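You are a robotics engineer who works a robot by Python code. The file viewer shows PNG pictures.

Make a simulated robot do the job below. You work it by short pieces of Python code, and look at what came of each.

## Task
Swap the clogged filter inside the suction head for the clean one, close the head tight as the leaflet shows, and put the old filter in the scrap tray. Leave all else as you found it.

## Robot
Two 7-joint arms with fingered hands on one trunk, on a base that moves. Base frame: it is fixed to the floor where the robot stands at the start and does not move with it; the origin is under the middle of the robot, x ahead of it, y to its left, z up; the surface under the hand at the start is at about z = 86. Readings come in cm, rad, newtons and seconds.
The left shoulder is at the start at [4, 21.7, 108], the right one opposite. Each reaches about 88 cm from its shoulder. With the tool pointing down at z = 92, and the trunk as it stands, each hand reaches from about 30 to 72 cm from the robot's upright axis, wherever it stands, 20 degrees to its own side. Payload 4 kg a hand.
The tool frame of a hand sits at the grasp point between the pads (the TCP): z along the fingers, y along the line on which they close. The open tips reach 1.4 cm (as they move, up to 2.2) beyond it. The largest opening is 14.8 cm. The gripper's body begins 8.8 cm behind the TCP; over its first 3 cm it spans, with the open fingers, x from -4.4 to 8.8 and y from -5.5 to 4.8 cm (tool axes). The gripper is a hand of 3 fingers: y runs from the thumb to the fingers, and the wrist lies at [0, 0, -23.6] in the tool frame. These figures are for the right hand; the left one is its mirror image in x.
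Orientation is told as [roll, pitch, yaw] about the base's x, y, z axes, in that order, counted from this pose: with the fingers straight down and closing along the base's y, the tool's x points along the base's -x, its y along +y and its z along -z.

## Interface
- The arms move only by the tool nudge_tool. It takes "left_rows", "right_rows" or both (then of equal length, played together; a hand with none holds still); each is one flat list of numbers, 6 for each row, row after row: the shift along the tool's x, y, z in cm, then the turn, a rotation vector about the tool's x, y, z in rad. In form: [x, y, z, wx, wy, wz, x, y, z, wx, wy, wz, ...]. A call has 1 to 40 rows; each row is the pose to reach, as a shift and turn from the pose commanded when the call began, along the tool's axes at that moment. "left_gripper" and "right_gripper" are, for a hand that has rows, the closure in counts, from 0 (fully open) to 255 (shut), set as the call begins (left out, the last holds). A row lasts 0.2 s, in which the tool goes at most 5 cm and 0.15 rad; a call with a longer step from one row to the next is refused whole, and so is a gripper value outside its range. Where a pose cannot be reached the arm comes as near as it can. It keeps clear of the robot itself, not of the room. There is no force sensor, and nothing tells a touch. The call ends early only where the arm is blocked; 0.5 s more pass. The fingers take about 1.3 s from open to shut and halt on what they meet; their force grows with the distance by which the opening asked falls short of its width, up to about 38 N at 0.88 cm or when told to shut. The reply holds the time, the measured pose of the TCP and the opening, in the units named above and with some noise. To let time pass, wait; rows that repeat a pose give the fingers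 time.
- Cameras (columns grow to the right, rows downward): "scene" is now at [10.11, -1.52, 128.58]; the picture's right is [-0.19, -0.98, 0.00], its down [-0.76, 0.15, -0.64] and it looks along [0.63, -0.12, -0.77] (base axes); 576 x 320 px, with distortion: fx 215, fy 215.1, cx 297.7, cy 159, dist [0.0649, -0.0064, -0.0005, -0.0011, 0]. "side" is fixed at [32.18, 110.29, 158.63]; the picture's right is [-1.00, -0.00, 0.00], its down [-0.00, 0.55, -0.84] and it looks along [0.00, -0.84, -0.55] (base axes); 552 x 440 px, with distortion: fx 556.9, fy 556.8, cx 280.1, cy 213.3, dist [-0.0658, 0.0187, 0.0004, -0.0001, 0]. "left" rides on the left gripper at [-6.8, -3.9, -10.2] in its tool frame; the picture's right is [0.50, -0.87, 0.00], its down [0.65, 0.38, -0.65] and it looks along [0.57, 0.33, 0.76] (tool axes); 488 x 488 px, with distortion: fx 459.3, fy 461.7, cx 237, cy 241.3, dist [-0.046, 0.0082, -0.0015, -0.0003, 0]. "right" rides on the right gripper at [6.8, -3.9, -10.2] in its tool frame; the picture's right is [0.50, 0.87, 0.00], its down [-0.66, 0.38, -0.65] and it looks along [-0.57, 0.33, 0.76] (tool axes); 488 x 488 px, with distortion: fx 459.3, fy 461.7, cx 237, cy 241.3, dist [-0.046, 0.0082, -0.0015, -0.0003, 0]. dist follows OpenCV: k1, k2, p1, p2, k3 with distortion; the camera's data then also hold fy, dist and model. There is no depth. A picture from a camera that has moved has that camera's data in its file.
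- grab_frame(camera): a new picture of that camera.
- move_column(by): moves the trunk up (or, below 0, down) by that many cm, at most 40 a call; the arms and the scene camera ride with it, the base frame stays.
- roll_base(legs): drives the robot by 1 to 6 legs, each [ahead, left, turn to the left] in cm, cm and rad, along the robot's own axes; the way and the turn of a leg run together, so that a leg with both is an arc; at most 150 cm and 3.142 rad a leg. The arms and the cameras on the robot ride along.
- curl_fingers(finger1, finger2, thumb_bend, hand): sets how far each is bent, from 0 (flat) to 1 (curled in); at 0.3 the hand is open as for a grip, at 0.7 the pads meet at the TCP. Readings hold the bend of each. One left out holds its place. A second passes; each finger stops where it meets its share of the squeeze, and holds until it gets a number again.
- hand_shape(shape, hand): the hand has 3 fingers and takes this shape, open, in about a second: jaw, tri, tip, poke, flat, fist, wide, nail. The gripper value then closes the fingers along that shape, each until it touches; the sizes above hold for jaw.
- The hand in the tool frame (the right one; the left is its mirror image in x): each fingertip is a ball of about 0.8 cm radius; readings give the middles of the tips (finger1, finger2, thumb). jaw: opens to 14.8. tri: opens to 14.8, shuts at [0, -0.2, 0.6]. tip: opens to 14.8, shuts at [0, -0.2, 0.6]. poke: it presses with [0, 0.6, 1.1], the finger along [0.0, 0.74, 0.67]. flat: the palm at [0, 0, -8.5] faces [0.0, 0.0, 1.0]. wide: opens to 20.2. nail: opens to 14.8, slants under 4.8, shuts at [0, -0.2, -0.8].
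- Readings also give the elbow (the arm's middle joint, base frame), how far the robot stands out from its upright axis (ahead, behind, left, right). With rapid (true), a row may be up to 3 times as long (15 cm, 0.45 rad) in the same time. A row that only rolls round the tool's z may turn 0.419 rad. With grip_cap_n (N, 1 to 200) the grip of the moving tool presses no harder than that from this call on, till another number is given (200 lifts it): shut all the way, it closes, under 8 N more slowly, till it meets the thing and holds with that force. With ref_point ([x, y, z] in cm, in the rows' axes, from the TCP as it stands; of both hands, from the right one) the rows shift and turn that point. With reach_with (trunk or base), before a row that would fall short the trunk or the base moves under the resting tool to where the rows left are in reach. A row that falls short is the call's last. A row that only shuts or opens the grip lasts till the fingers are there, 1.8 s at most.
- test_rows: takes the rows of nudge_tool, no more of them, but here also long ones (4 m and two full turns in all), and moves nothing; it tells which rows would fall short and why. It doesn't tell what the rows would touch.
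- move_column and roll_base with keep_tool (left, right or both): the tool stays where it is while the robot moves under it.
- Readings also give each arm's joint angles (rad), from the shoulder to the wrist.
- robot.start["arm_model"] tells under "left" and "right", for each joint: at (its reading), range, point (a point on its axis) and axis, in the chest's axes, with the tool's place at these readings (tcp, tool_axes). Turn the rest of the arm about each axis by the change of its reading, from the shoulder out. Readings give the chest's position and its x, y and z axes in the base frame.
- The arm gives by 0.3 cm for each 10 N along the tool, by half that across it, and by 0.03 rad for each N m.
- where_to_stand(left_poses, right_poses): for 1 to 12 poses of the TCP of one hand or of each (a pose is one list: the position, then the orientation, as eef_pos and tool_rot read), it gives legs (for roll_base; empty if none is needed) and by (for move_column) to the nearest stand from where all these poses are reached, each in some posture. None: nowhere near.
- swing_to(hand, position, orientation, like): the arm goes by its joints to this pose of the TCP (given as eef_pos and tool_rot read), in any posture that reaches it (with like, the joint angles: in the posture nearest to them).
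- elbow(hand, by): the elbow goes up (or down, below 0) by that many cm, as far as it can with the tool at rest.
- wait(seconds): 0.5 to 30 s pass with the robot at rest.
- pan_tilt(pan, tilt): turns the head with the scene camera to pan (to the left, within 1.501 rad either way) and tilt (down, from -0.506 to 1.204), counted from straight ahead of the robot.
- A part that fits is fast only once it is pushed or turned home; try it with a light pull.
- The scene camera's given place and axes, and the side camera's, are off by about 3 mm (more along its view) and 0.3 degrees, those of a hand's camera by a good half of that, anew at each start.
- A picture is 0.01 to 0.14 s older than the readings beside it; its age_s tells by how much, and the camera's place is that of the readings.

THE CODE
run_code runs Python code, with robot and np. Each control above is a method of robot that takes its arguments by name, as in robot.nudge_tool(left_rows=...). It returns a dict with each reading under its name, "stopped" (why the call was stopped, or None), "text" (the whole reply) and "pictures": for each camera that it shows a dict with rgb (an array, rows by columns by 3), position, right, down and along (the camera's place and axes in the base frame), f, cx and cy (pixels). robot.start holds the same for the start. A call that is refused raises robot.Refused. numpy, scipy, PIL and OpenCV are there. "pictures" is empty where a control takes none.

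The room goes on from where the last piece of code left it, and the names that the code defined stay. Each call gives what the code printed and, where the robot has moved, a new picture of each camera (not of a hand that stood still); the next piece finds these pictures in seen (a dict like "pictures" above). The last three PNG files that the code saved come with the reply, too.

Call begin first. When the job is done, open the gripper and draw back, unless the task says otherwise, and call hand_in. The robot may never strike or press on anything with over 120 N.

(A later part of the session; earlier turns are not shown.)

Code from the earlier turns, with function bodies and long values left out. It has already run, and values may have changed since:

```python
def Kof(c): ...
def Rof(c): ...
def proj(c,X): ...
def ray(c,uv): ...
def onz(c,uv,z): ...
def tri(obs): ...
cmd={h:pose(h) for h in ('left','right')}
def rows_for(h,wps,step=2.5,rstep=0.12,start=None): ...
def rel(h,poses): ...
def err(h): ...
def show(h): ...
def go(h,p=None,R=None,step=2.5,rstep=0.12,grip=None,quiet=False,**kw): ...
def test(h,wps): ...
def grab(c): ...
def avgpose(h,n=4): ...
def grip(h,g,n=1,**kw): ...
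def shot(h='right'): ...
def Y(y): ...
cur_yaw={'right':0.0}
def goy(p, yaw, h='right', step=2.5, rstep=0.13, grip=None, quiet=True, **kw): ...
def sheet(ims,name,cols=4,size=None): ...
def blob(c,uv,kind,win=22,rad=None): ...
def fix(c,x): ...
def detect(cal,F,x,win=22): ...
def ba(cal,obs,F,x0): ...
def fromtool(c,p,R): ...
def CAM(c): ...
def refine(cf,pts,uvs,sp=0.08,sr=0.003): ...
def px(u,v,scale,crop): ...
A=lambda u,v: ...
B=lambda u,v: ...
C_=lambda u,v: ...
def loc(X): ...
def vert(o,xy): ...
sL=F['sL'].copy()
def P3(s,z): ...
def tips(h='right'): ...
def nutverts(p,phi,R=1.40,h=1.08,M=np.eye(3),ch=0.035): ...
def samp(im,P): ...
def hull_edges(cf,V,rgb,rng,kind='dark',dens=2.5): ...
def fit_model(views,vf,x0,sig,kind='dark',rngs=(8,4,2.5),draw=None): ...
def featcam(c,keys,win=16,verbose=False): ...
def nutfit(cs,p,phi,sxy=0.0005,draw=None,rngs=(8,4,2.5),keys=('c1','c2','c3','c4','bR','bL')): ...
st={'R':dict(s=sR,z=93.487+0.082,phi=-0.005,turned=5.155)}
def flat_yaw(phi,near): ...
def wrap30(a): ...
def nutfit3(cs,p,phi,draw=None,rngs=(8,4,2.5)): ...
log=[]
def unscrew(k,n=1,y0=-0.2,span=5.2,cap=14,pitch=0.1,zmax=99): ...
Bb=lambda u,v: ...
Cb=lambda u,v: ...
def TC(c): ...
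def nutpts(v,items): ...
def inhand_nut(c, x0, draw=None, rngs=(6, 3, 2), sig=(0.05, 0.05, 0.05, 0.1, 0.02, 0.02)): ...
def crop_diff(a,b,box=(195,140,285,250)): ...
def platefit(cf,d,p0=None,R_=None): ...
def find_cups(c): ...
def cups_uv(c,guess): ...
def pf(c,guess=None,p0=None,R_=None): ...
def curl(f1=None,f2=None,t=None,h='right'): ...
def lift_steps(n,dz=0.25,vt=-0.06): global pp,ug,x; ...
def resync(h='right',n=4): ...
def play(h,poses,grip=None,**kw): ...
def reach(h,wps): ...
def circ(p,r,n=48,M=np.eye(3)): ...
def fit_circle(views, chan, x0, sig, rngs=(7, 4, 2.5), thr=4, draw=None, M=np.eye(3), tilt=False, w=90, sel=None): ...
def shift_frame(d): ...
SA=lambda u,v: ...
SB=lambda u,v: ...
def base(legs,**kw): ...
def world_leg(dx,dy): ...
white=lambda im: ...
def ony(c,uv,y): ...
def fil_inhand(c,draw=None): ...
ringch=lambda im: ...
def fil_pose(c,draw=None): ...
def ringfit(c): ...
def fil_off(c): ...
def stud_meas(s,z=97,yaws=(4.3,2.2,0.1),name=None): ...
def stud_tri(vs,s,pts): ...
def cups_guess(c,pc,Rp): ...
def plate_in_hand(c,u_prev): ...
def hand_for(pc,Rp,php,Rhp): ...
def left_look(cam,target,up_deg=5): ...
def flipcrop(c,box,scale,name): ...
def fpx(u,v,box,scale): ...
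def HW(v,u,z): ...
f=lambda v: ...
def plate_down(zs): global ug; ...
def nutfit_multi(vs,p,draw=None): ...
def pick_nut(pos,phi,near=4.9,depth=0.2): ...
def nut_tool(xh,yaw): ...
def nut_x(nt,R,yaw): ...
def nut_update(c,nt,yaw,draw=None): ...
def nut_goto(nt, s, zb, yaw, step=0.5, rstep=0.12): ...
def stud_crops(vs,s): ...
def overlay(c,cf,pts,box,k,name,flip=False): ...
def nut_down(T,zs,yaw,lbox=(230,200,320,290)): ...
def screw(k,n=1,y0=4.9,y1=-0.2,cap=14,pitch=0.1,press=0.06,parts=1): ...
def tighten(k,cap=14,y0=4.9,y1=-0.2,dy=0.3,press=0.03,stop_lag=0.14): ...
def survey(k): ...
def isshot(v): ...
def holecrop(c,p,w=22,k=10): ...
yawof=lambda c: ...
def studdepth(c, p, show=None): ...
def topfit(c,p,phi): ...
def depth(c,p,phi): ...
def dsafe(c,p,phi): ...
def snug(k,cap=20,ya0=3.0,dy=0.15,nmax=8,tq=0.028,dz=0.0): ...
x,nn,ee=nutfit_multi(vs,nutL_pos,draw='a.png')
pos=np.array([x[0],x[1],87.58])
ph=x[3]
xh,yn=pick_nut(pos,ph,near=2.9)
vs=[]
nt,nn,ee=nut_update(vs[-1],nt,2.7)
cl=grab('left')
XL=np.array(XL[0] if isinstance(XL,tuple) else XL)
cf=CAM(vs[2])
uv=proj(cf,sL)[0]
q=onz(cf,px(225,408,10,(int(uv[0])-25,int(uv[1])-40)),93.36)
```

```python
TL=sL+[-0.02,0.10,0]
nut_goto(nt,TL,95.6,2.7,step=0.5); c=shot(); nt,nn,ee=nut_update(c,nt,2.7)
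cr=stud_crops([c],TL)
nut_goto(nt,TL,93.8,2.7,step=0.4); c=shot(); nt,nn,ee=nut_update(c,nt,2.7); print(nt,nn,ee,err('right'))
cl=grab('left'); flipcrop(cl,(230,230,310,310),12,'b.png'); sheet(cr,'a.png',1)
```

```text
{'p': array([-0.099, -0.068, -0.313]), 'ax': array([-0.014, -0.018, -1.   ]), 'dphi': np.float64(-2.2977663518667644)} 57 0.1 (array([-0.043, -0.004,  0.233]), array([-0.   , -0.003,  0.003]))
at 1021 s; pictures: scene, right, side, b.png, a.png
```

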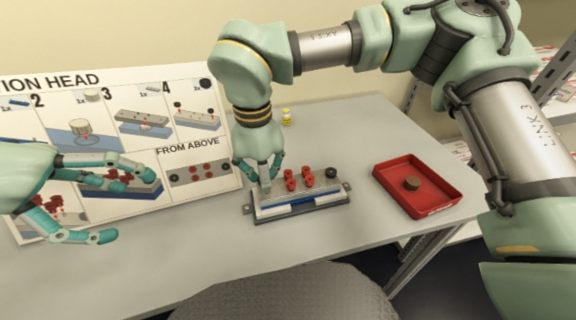

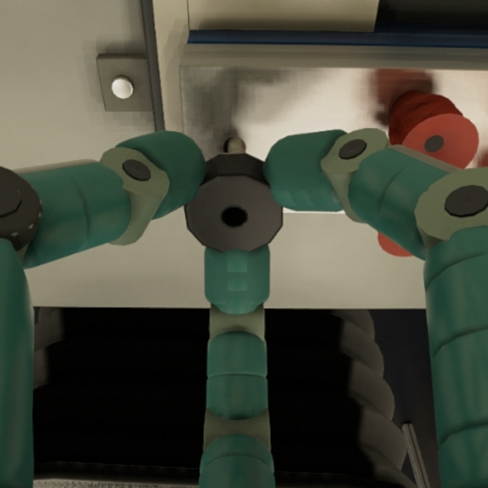

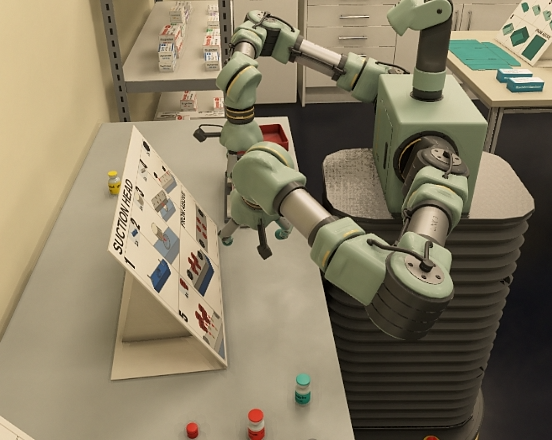

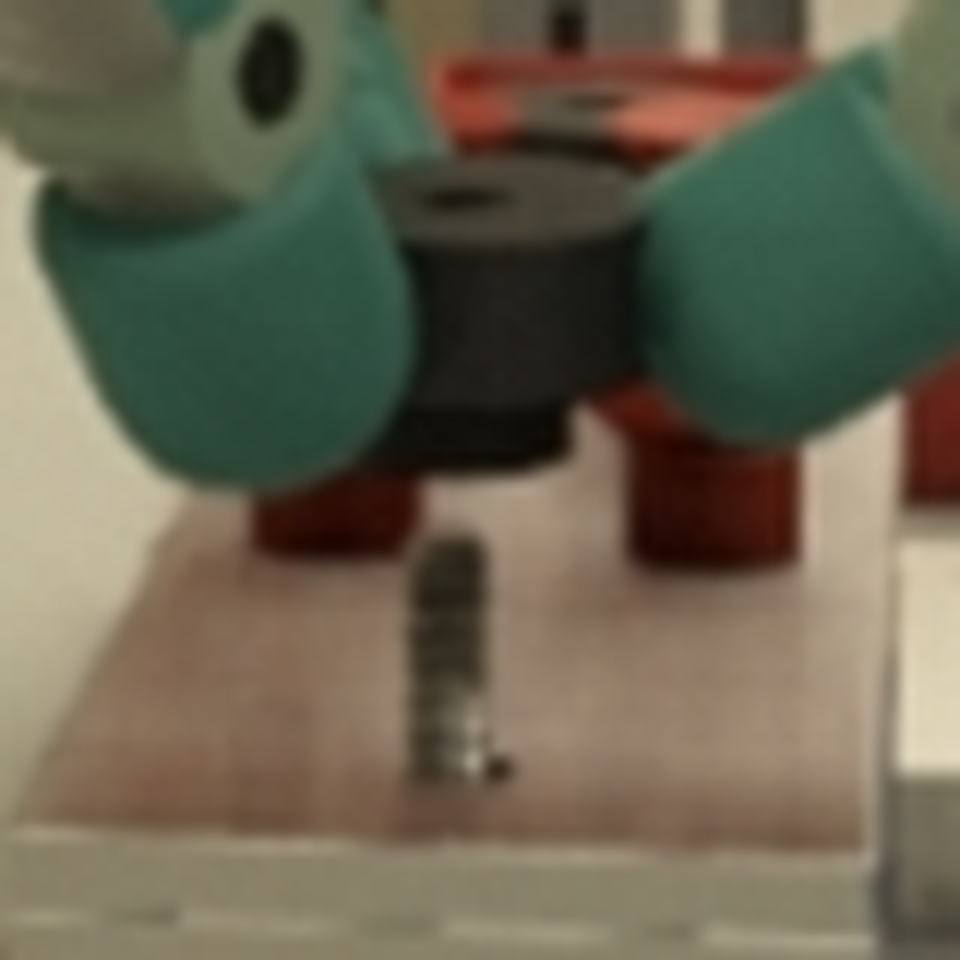

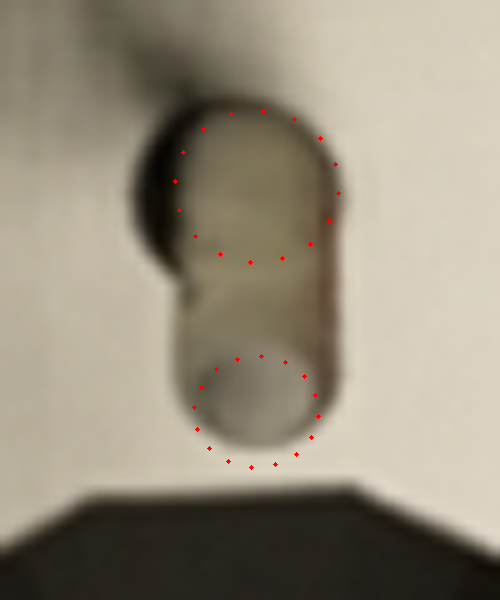

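```python
ims=[];imr=[]
ok=nut_down(TL,[93.45,93.25,93.1,92.95,92.75,92.5,92.25],2.7,lbox=(230,230,310,310)); print(ok)
sheet(ims,'a.png',4,(400,400)); sheet(imr,'b.png',4,(320,320))
```

```text
93.45 [-0.101 -0.064 -0.308] [-0.015 -0.021 -1.   ] 57 0.05 err [-0.26  -0.01   0.244]
93.25 [-0.105 -0.063 -0.305] [-0.017 -0.022 -1.   ] 57 0.18 err [-0.01  -0.08   0.174]
93.1 [-0.101 -0.067 -0.313] [-0.016 -0.023 -1.   ] 58 0.09 err [-0.14  -0.06   0.204]
92.95 [-0.1   -0.055 -0.314] [-0.016 -0.015 -1.   ] 57 0.21 err [-0.12   0.06   0.294]
92.75 [-0.104 -0.057 -0.31 ] [-0.019 -0.016 -1.   ] 58 0.22 err [-0.06   0.12   0.274]
92.5 [-0.115 -0.047 -0.296] [-0.019 -0.016 -1.   ] 58 0.23 err [-0.22   0.1    0.364]
92.25 [-0.13  -0.042 -0.278] [-0.015 -0.015 -1.   ] 57 0.06 err [-0.16  -0.04   0.254]
True
at 1029 s; pictures: scene, right, side, a.png, b.png
```

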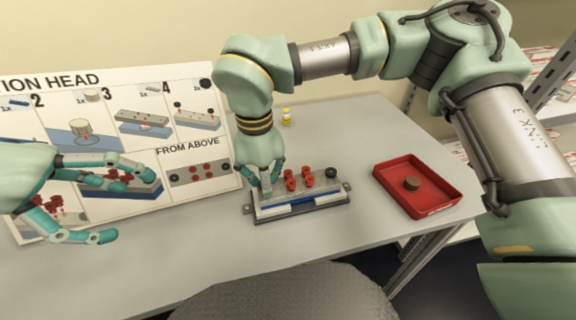

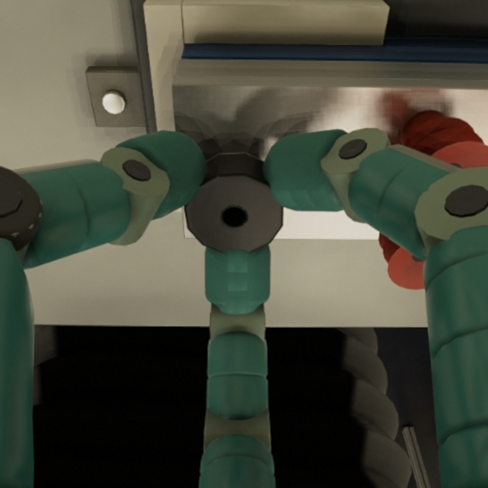

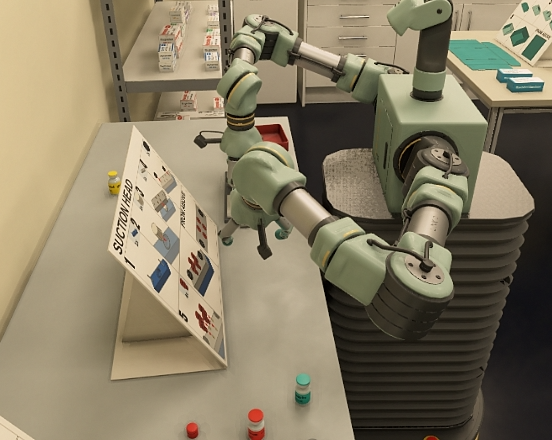

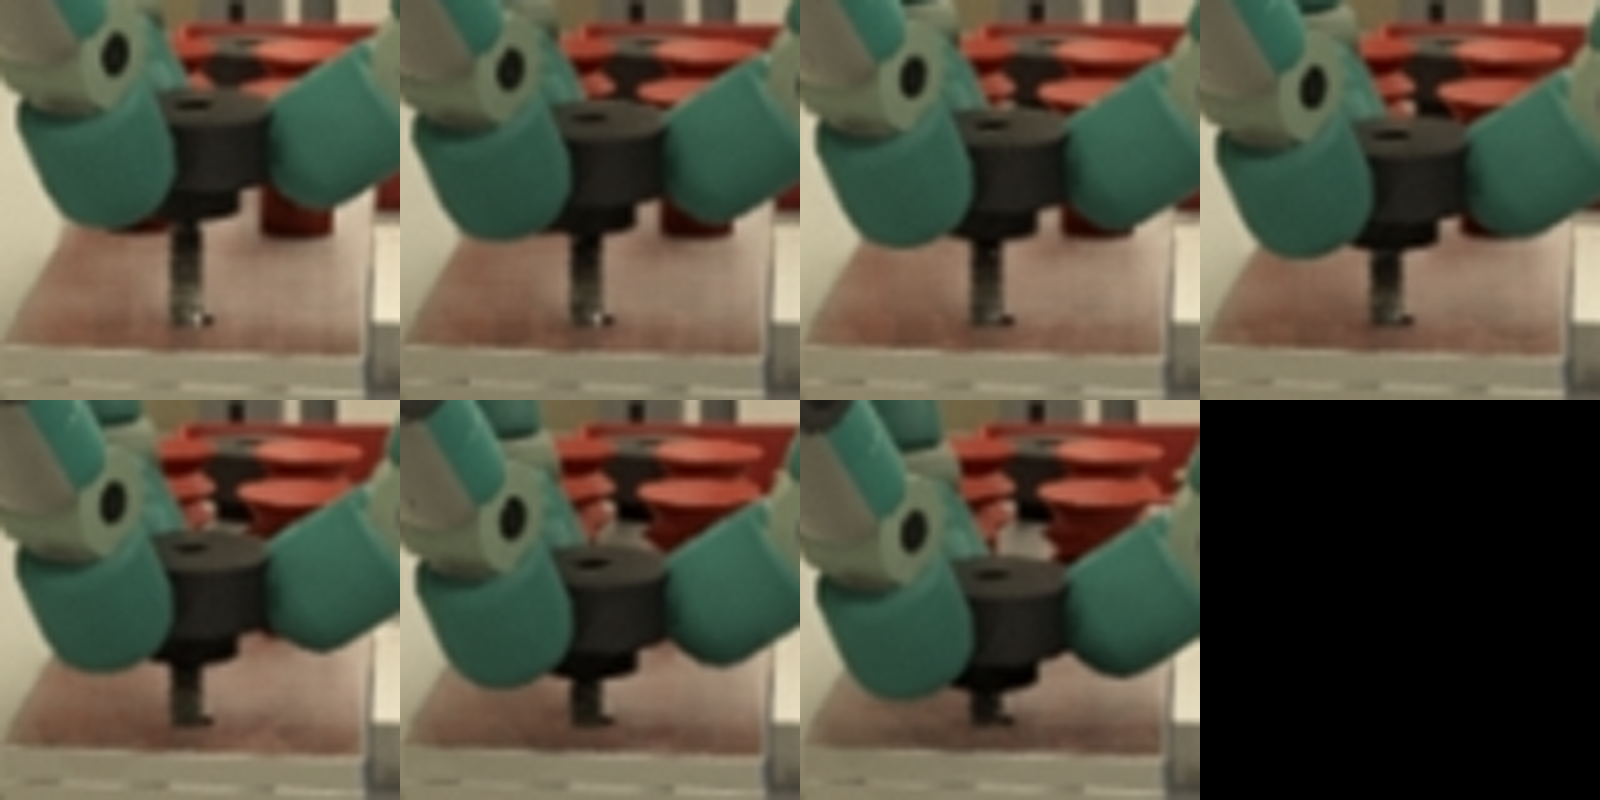

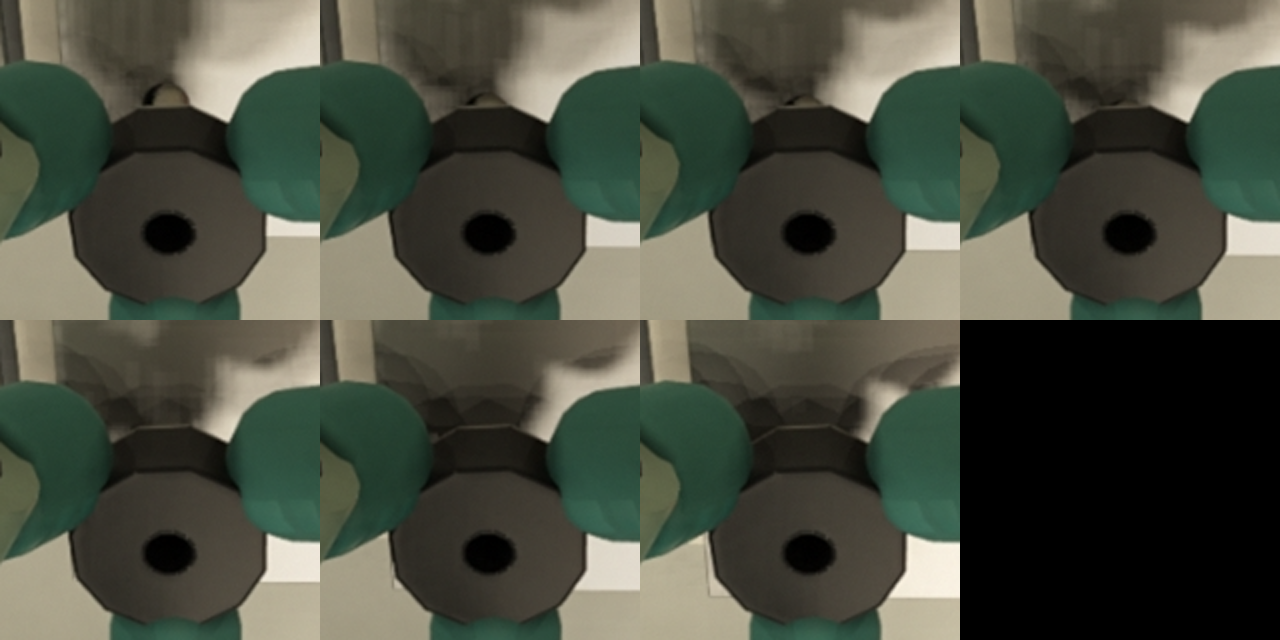

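```python
p0=cmd['right'][0].copy(); n2=nt
for dz in (0.1,0.2,0.3,0.38):
    goy(p0-[0,0,dz],2.7,step=0.1); c=shot(); n2,nn,ee=nut_update(c,n2,2.7); e=err('right')[0]
    top=c['cp']+c['cR']@n2['p']
    print(dz,n2['p'],n2['ax'],nn,ee,'top',top,'err',e,tips()[:,2])
    if e[2]>0.42: break
ax0=top.copy(); off=n2['p'].copy()
ys=np.linspace(2.7,-0.2,24)[1:]
poses=[(ax0-[0,0,0.1*(2.7-y)/6.283]-Y(y)@off,Y(y)) for y in ys]
print(reach('right',[poses[7],poses[15],poses[-1]]))
```

```text
0.1 [-0.125 -0.015 -0.292] [-0.014 -0.008 -1.   ] 54 0.12 top [41.203 -0.073 93.848] err [-0.17  -0.03   0.244] [0.31 0.23 0.34]
0.2 [-0.127  0.002 -0.287] [-0.01   0.004 -1.   ] 56 0.14 top [41.194 -0.087 93.743] err [-0.13   0.03   0.344] [0.31 0.23 0.34]
0.3 [-0.14   0.011 -0.297] [-0.009  0.005 -1.   ] 57 0.07 top [41.178 -0.089 93.653] err [-0.12   0.03   0.424] [0.31 0.23 0.34]
True
at 1031 s; pictures: scene, side
```

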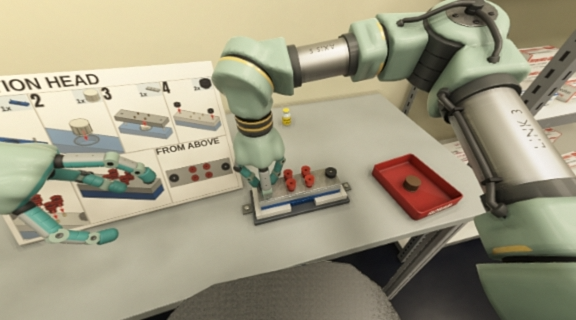

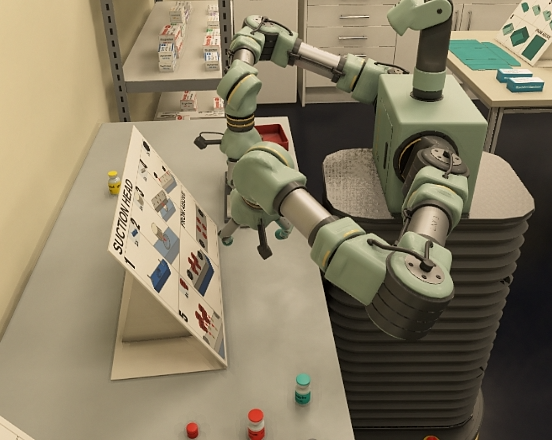

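```python
ax0=np.array([41.23,-0.08,93.72])
poses=[(ax0-[0,0,0.1*(2.7-y)/6.283]-Y(y)@off,Y(y)) for y in ys]
for ch in (poses[:8],poses[8:16],poses[16:]):
    play('right',ch); print(err('right'),tips().ravel())
cur_yaw['right']=-0.2
c=shot(); n3,nn,ee=nut_update(c,n2,-0.2,draw='b.png'); print(n3,nn,ee)
goy(cmd['right'][0]+[0,0,0.1],-0.2)
st['L']=dict(s=np.array([41.23,-0.08,93.36]),z=93.8,phi=wrap30(n3['dphi']-0.2),turned=0.0,z0=93.8)
vs=survey('L'); print(st['L'])
```

```text
(array([-0.187,  0.068,  0.273]), array([-0.004, -0.   ,  0.003])) [ 1.47  0.8   0.27 -1.64  1.04  0.23  0.   -1.8   0.34]
(array([-0.168,  0.007,  0.379]), array([-0.004,  0.   , -0.003])) [ 1.47  0.8   0.27 -1.64  1.04  0.23  0.   -1.8   0.34]
(array([-0.12 ,  0.003,  0.273]), array([-0.001,  0.003,  0.004])) [ 1.47  0.8   0.27 -1.64  1.04  0.23  0.   -1.8   0.34]
{'p': array([-0.148,  0.004, -0.297]), 'ax': array([-0.012,  0.007, -1.   ]), 'dphi': np.float64(-2.2898409394485637)} 57 0.04
L top [41.251 -0.113 93.685  0.16 ] phi 0.160 352 0.51 turns 0.00
{'s': array([41.23, -0.08, 93.36]), 'z': np.float64(93.742403132667), 'phi': np.float64(0.15950778508561253), 'turned': 0.0, 'z0': 93.8}
at 1046 s; pictures: scene, right, side, b.png, a.png
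```

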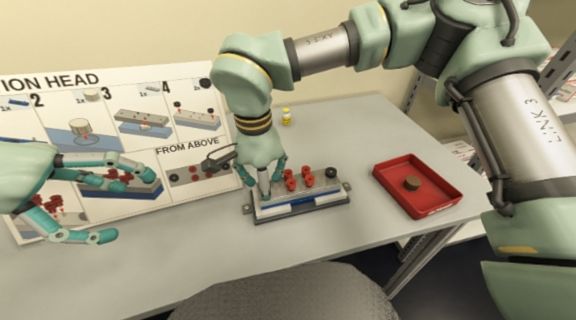

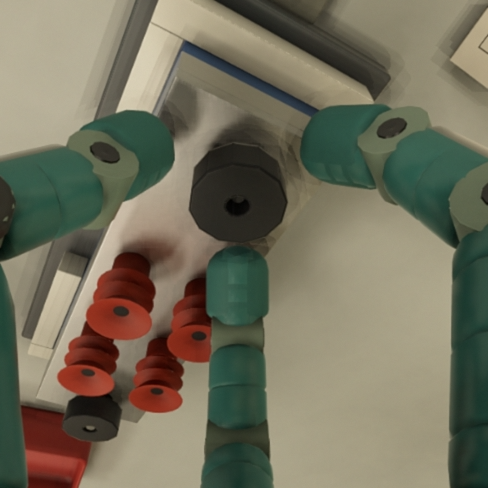

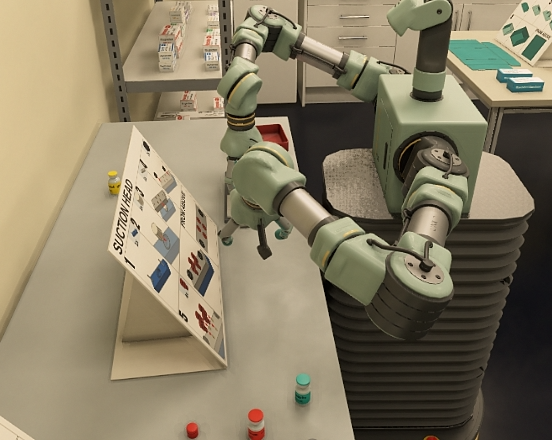

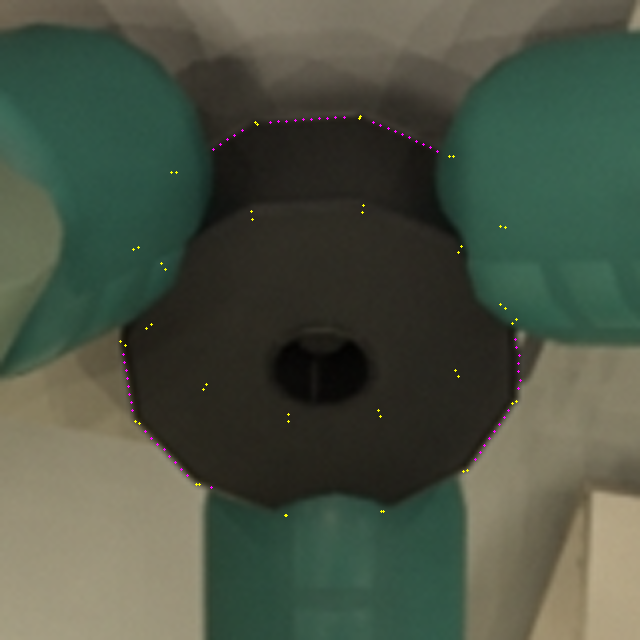

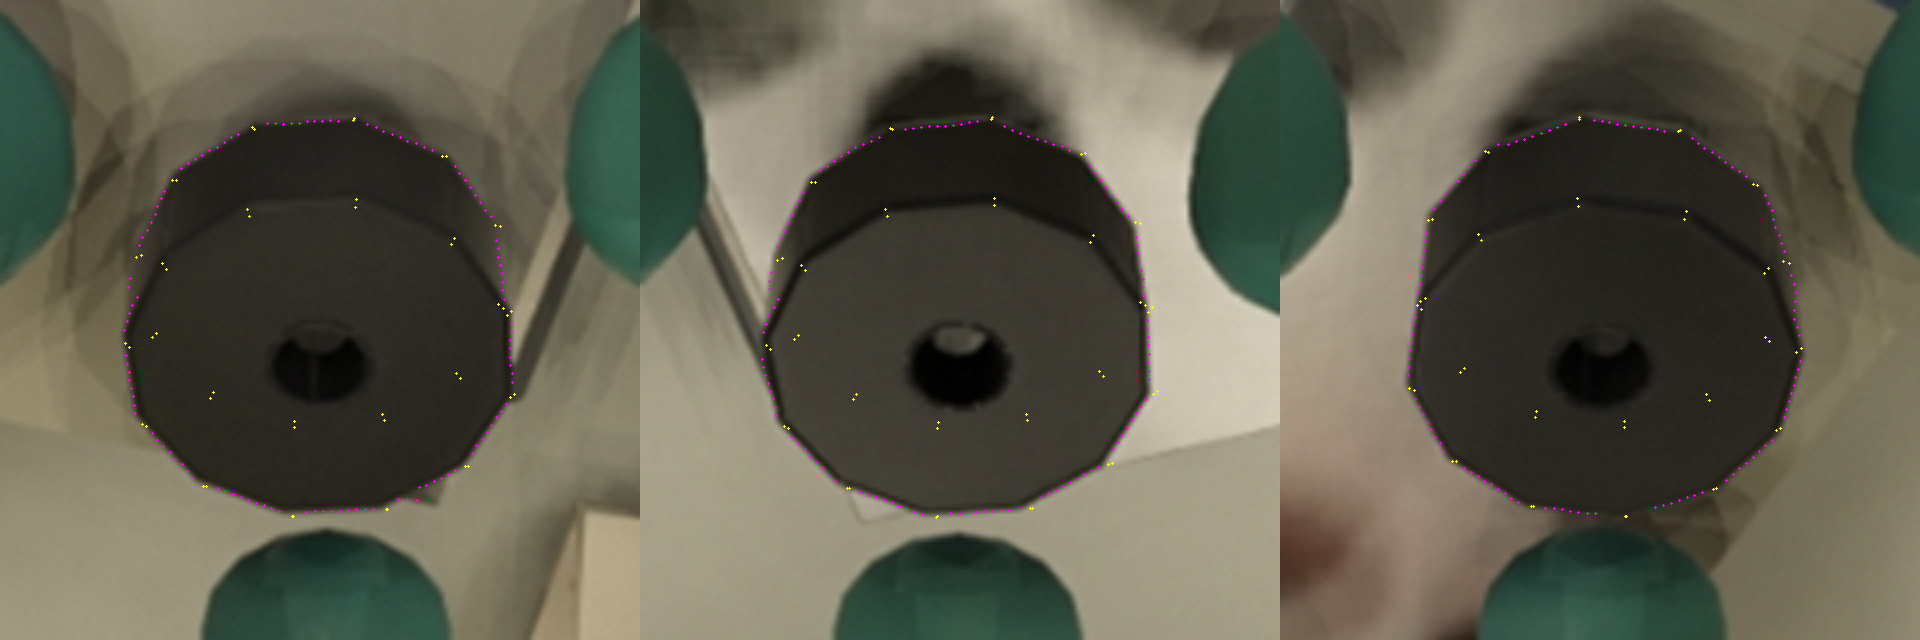

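```python
st['L']['s'][:2]=[41.25,-0.11]; st['L']['z0']=st['L']['z']
ims=screw('L',3,press=0.04); sheet(ims,'b.png',3,(400,400))
l=log[-1]; print([dsafe(c,l[2][:3],l[2][3])[0] for c in l[3]],st['L'])
```

```text
L turns 0.78 z 93.489 expected 93.665 phi -0.017 slip -0.079 xy [ 0.021 -0.067] fit 284 0.4 gap 2.32 2.21 err [-0.07  -0.07   0.274] [-0.007  0.004 -0.001] t 1062.6
unexpected
[0.657, 0.356, -0.099] {'s': array([41.25, -0.11, 93.36]), 'z': np.float64(93.5950202205175), 'phi': np.float64(-0.017486497776344118), 'turned': np.float64(4.889383263246646), 'z0': np.float64(93.742403132667)}
at 1063 s; pictures: scene, side, a.png, b.png
```

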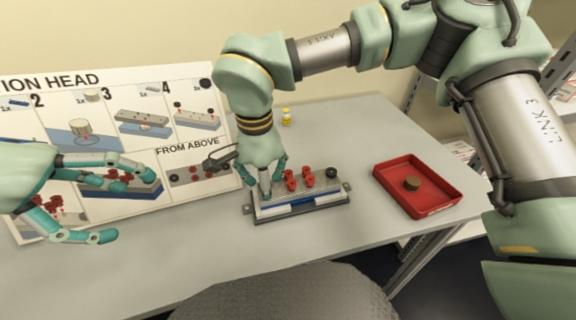

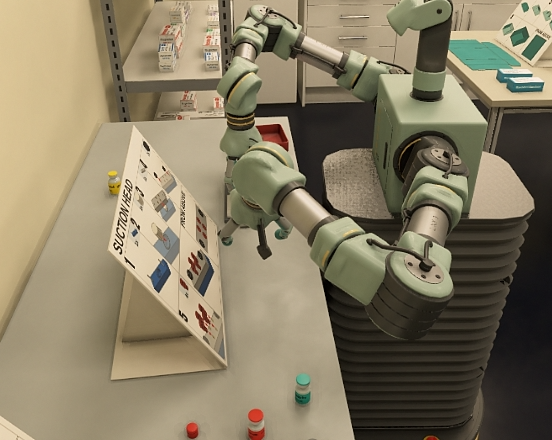

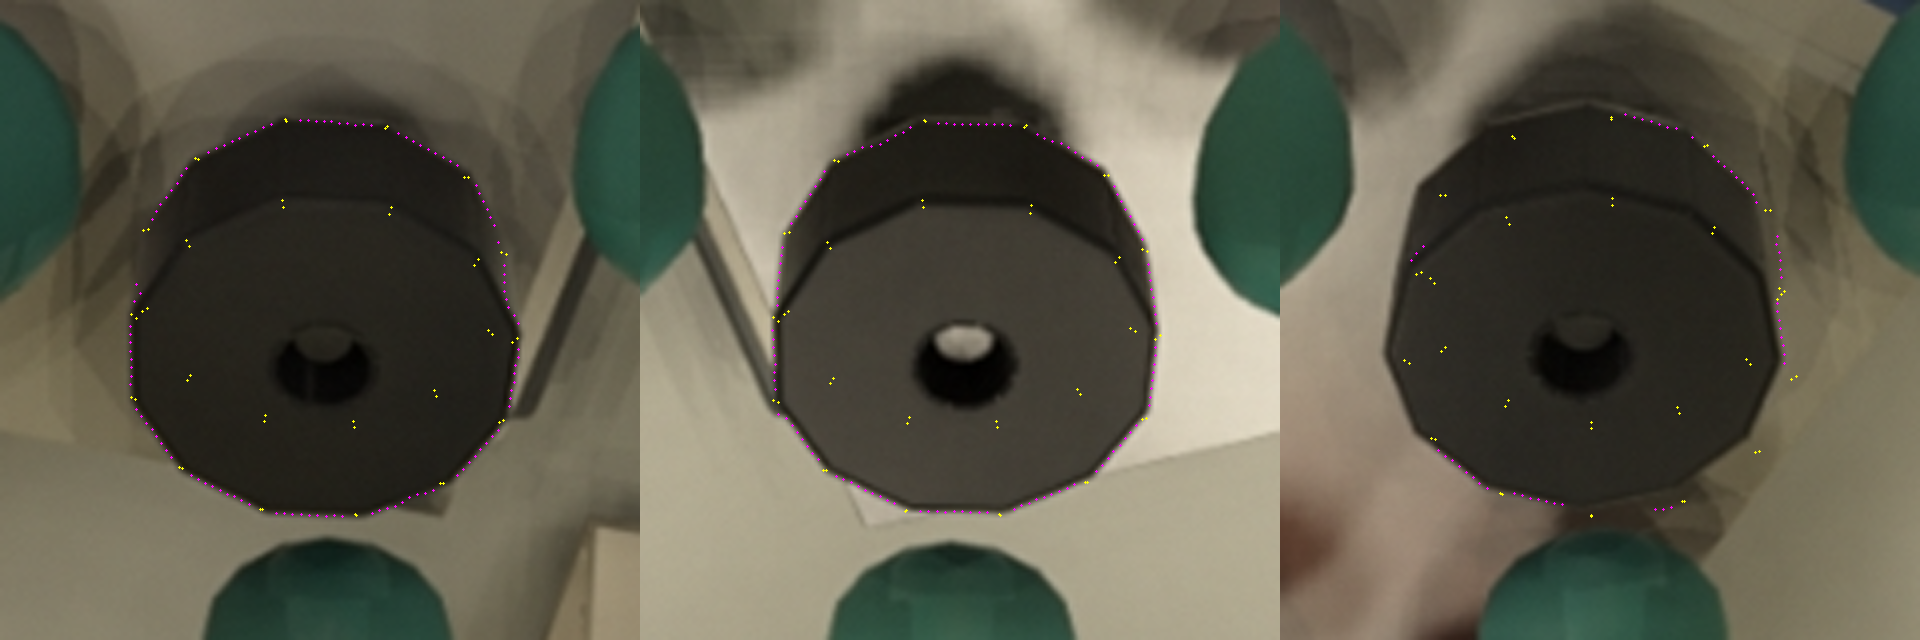

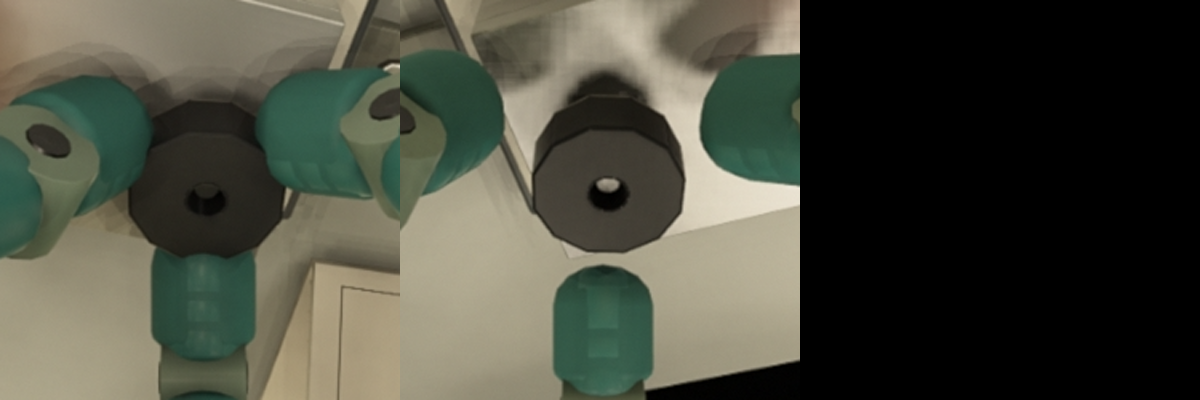

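```python
st['L']['z']=93.62
ims=screw('L',1,press=0.03); l=log[-1]; print([dsafe(c,l[2][:3],l[2][3])[0] for c in l[3]])
ims+=screw('L',1,press=0.03); l=log[-1]; print([dsafe(c,l[2][:3],l[2][3])[0] for c in l[3]],st['L'])
sheet(ims,'b.png',4,(400,400))
```

```text
L turns 1.59 z 93.313 expected 93.584 phi 0.126 slip 0.064 xy [ 0.16  -0.026] fit 263 0.53 gap 2.36 2.36 err [-0.08   0.07   0.312] [-0.003  0.001  0.001] t 1079.2
unexpected
[0.355, 0.312, 0.289]
L turns 2.35 z 93.210 expected 93.508 phi 0.077 slip 0.015 xy [ 0.102 -0.014] fit 307 0.51 gap 2.31 2.3 err [-0.04   0.04   0.388] [0.    0.002 0.003] t 1094.5
unexpected
[0.238, 0.258, 0.224] {'s': array([41.25, -0.11, 93.36]), 'z': np.float64(93.30703546612645), 'phi': np.float64(0.07701713462416798), 'turned': np.float64(14.743256367213812), 'z0': np.float64(93.742403132667)}
at 1094 s; pictures: scene, side, a.png, b.png
```

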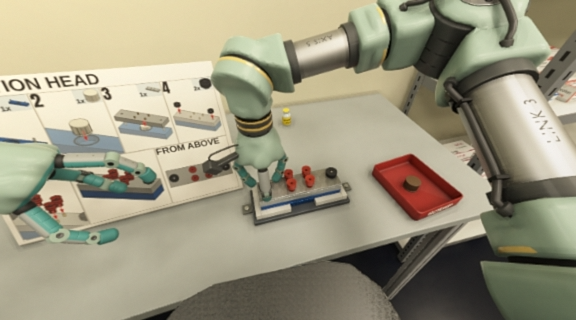

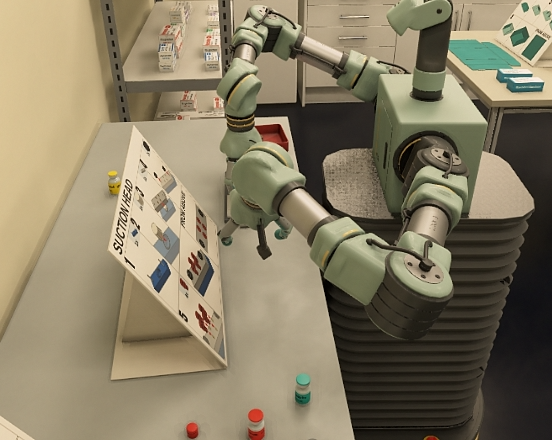

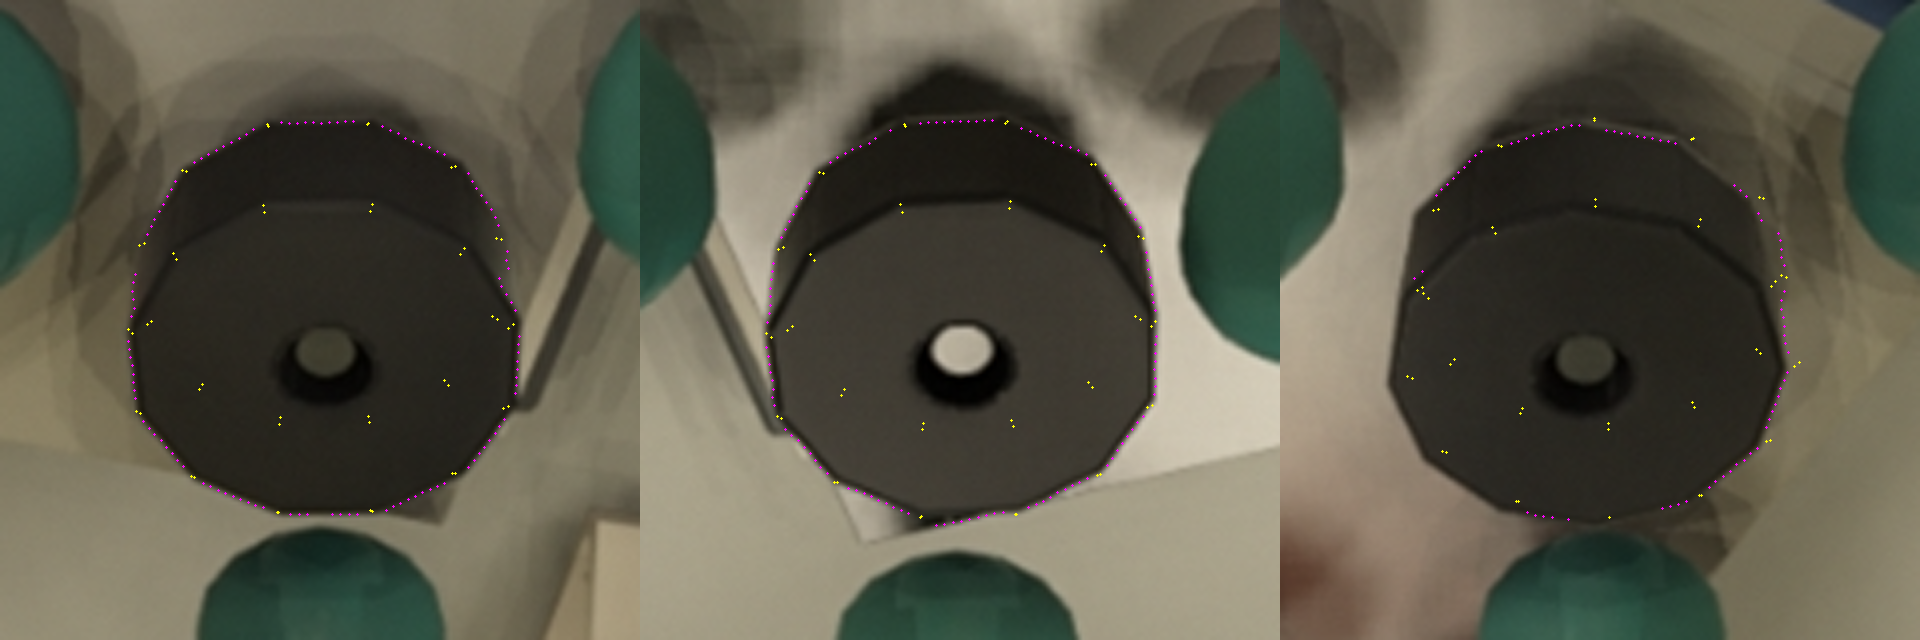

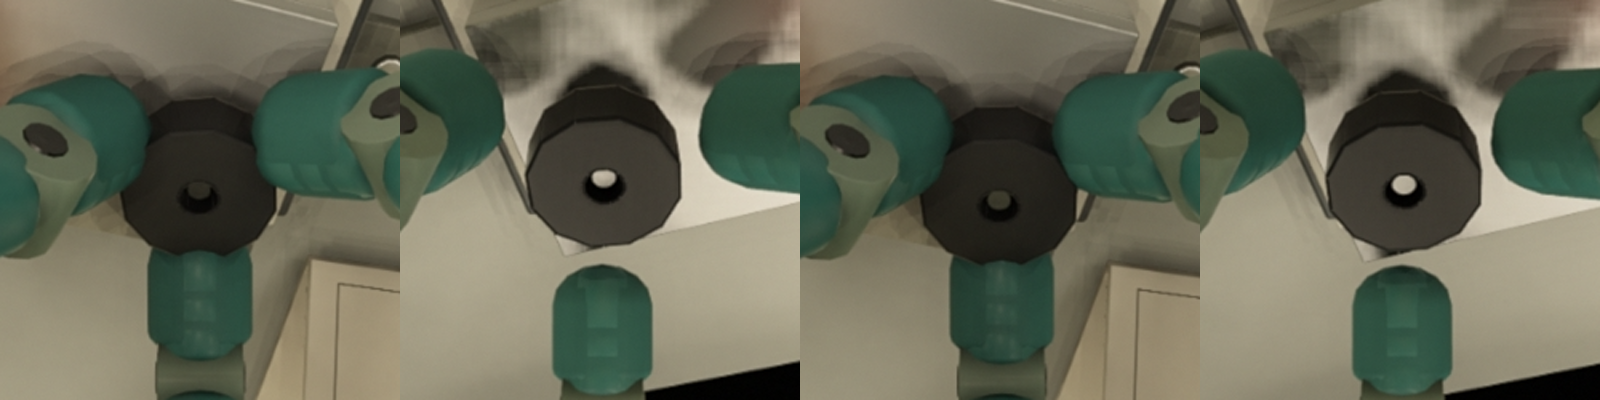

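```python
es=[]
for y in (4.75,3.6,2.4,1.2,-0.2):
    goy(None,y,rstep=0.3); es.append(err('right')[0]); print(y,err('right'))
print(np.mean(es,0))
```

```text
4.75 (array([-0.11 , -0.14 ,  0.512]), array([-0.006, -0.004,  0.003]))
3.6 (array([-0.05 , -0.18 ,  0.502]), array([-0.005, -0.001,  0.004]))
2.4 (array([0.08 , 0.11 , 0.492]), array([-0.001,  0.001, -0.001]))
1.2 (array([-0.1  , -0.13 ,  0.332]), array([-0.   , -0.003,  0.001]))
-0.2 (array([-0.15 , -0.13 ,  0.362]), array([-0.002,  0.001, -0.001]))
[-0.066 -0.094  0.44 ]
at 1101 s; pictures: scene, right, side
```

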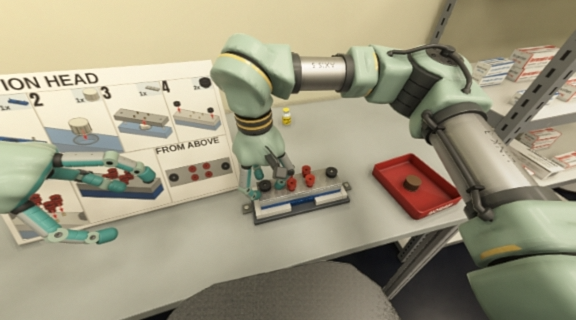

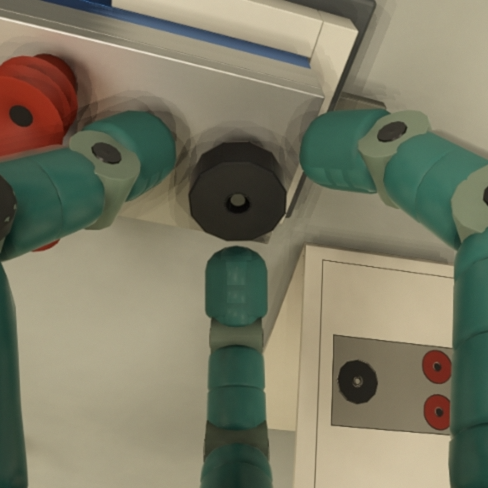

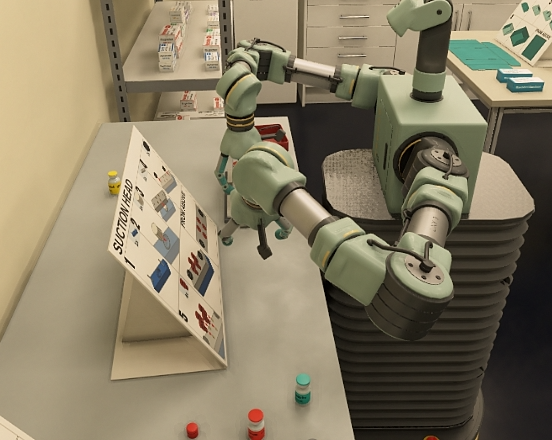

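```python
shift_frame([0.0,-0.06,0.33]); st['L']['z']=93.56; st['L']['s'][:2]=[41.32,-0.16]
vs=survey('L'); print([dsafe(c,P3(st['L']['s'],st['L']['z']),st['L']['phi']) for c in vs],err('right'))
```

```text
L top [41.323 -0.204 93.483 -0.048] phi -0.048 272 1.24 turns 2.35
[(0.237, [0.6, -0.0], 114, 0.84, 0.036), (0.249, [-0.04, 0.0], 116, 0.53, 0.059), (0.233, [0.43, 0.0], 110, 0.64, 0.054)] (array([-0.17, -0.05,  0.05]), array([-0.005, -0.001,  0.002]))
at 1107 s; pictures: scene, right, side, a.png
```

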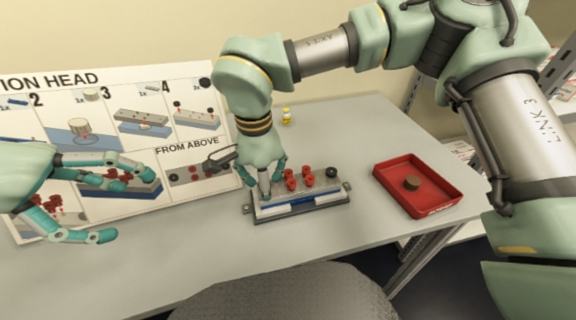

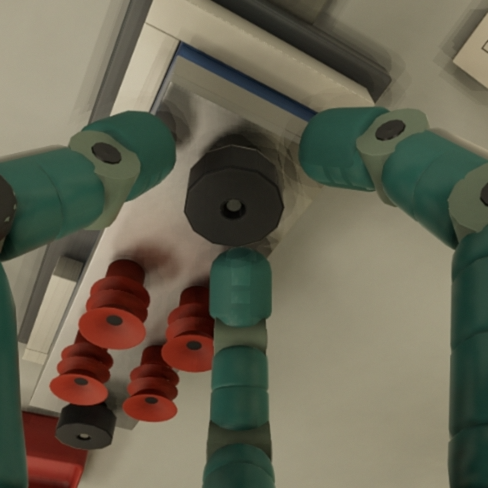

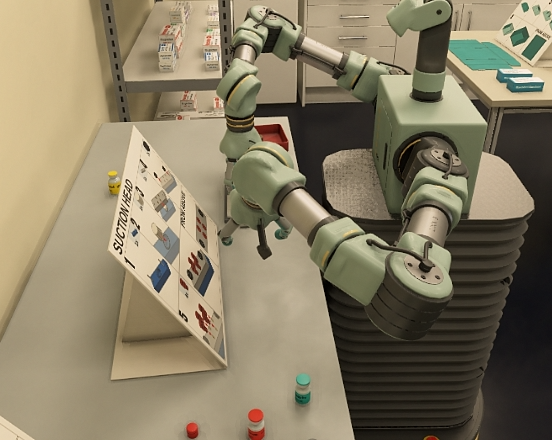

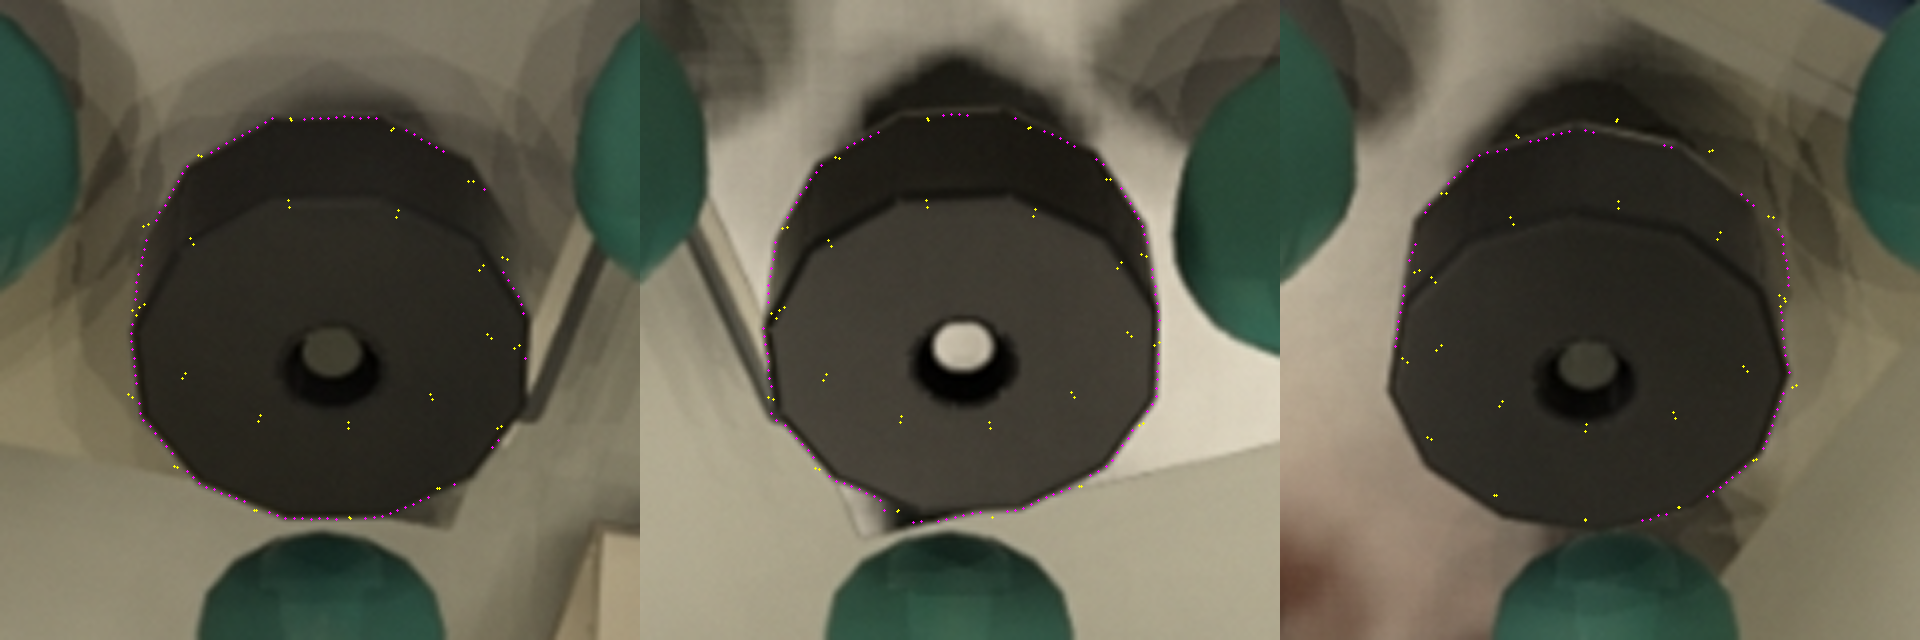

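```python
st['L']['phi']=0.07; st['L']['z']=93.53; st['L']['s'][:2]=[41.32,-0.17]
t,ims=tighten('L',dy=0.4,stop_lag=0.2); print(t,st['L'])
grip('right',185,2); c=shot(); print(dsafe(c,P3(st['L']['s'],st['L']['z']),st['L']['phi']))
sheet(ims[-8:],'b.png',4,(400,400))
```

```text
gripped [-0.124 -0.011  0.208  0.094  0.013  0.004] 61 0.04 gap 2.18
  yaw 4.12 lag 0.035 phi 0.252 [-0.13   0.014  0.24 ] 59 0.06 gap 2.18 err [-0.17   0.02   0.066] [-0.003  0.001  0.001]
  yaw 3.72 lag 0.042 phi -0.140 [-0.106  0.077  0.221] 55 0.09 gap 2.22 err [-0.17   0.04   0.073] [-0.004  0.    -0.002]
  yaw 3.32 lag 0.042 phi -0.017 [-0.065  0.135  0.219] 55 0.16 gap 2.23 err [-0.21   0.     0.069] [-0.    -0.003  0.001]
  yaw 2.92 lag 0.048 phi 0.113 [-0.019  0.14   0.23 ] 51 0.09 gap 2.22 err [-0.21  -0.06  -0.025] [-0.002 -0.004 -0.001]
  yaw 2.52 lag 0.041 phi 0.229 [0.045 0.149 0.245] 56 0.06 gap 2.21 err [-0.26  -0.05  -0.038] [ 0.002 -0.001  0.001]
  yaw 2.12 lag 0.043 phi -0.169 [0.105 0.104 0.245] 57 0.05 gap 2.26 err [-0.34  -0.08  -0.042] [-0.004  0.     0.002]
  yaw 1.72 lag 0.055 phi -0.033 [0.13  0.04  0.251] 55 0.09 gap 2.25 err [-0.29   0.02   0.095] [-0.003  0.002  0.   ]
  yaw 1.32 lag 0.048 phi 0.083 [ 0.136 -0.016  0.239] 58 0.05 gap 2.23 err [-0.29   0.07   0.101] [-0.002 -0.005  0.005]
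  yaw 0.92 lag 0.056 phi 0.215 [ 0.106 -0.087  0.246] 59 0.03 gap 2.24 err [-0.23   0.23   0.017] [-0.003  0.001  0.007]
  yaw 0.52 lag 0.063 phi -0.178 [ 0.047 -0.141  0.251] 58 0.03 gap 2.25 err [-0.3    0.17   0.054] [-0.005  0.003  0.005]
  yaw 0.12 lag 0.065 phi -0.052 [-0.018 -0.169  0.251] 59 0.02 gap 2.25 err [-0.12  0.19 -0.01] [0.    0.    0.003]
  yaw -0.20 lag 0.060 phi 0.146 [-0.064 -0.162  0.252] 59 0.02 gap 2.24 err [-0.08   0.18  -0.015] [-0.    -0.006  0.002]
False {'s': array([41.32, -0.17, 93.36]), 'z': np.float64(93.45582281083054), 'phi': np.float64(0.14582139426542035), 'turned': np.float64(19.40380916273126), 'z0': np.float64(93.742403132667)}
(0.121, [0.48, -0.01], 107, 0.74, 0.15)
at 1126 s; pictures: scene, right, side, b.png
```

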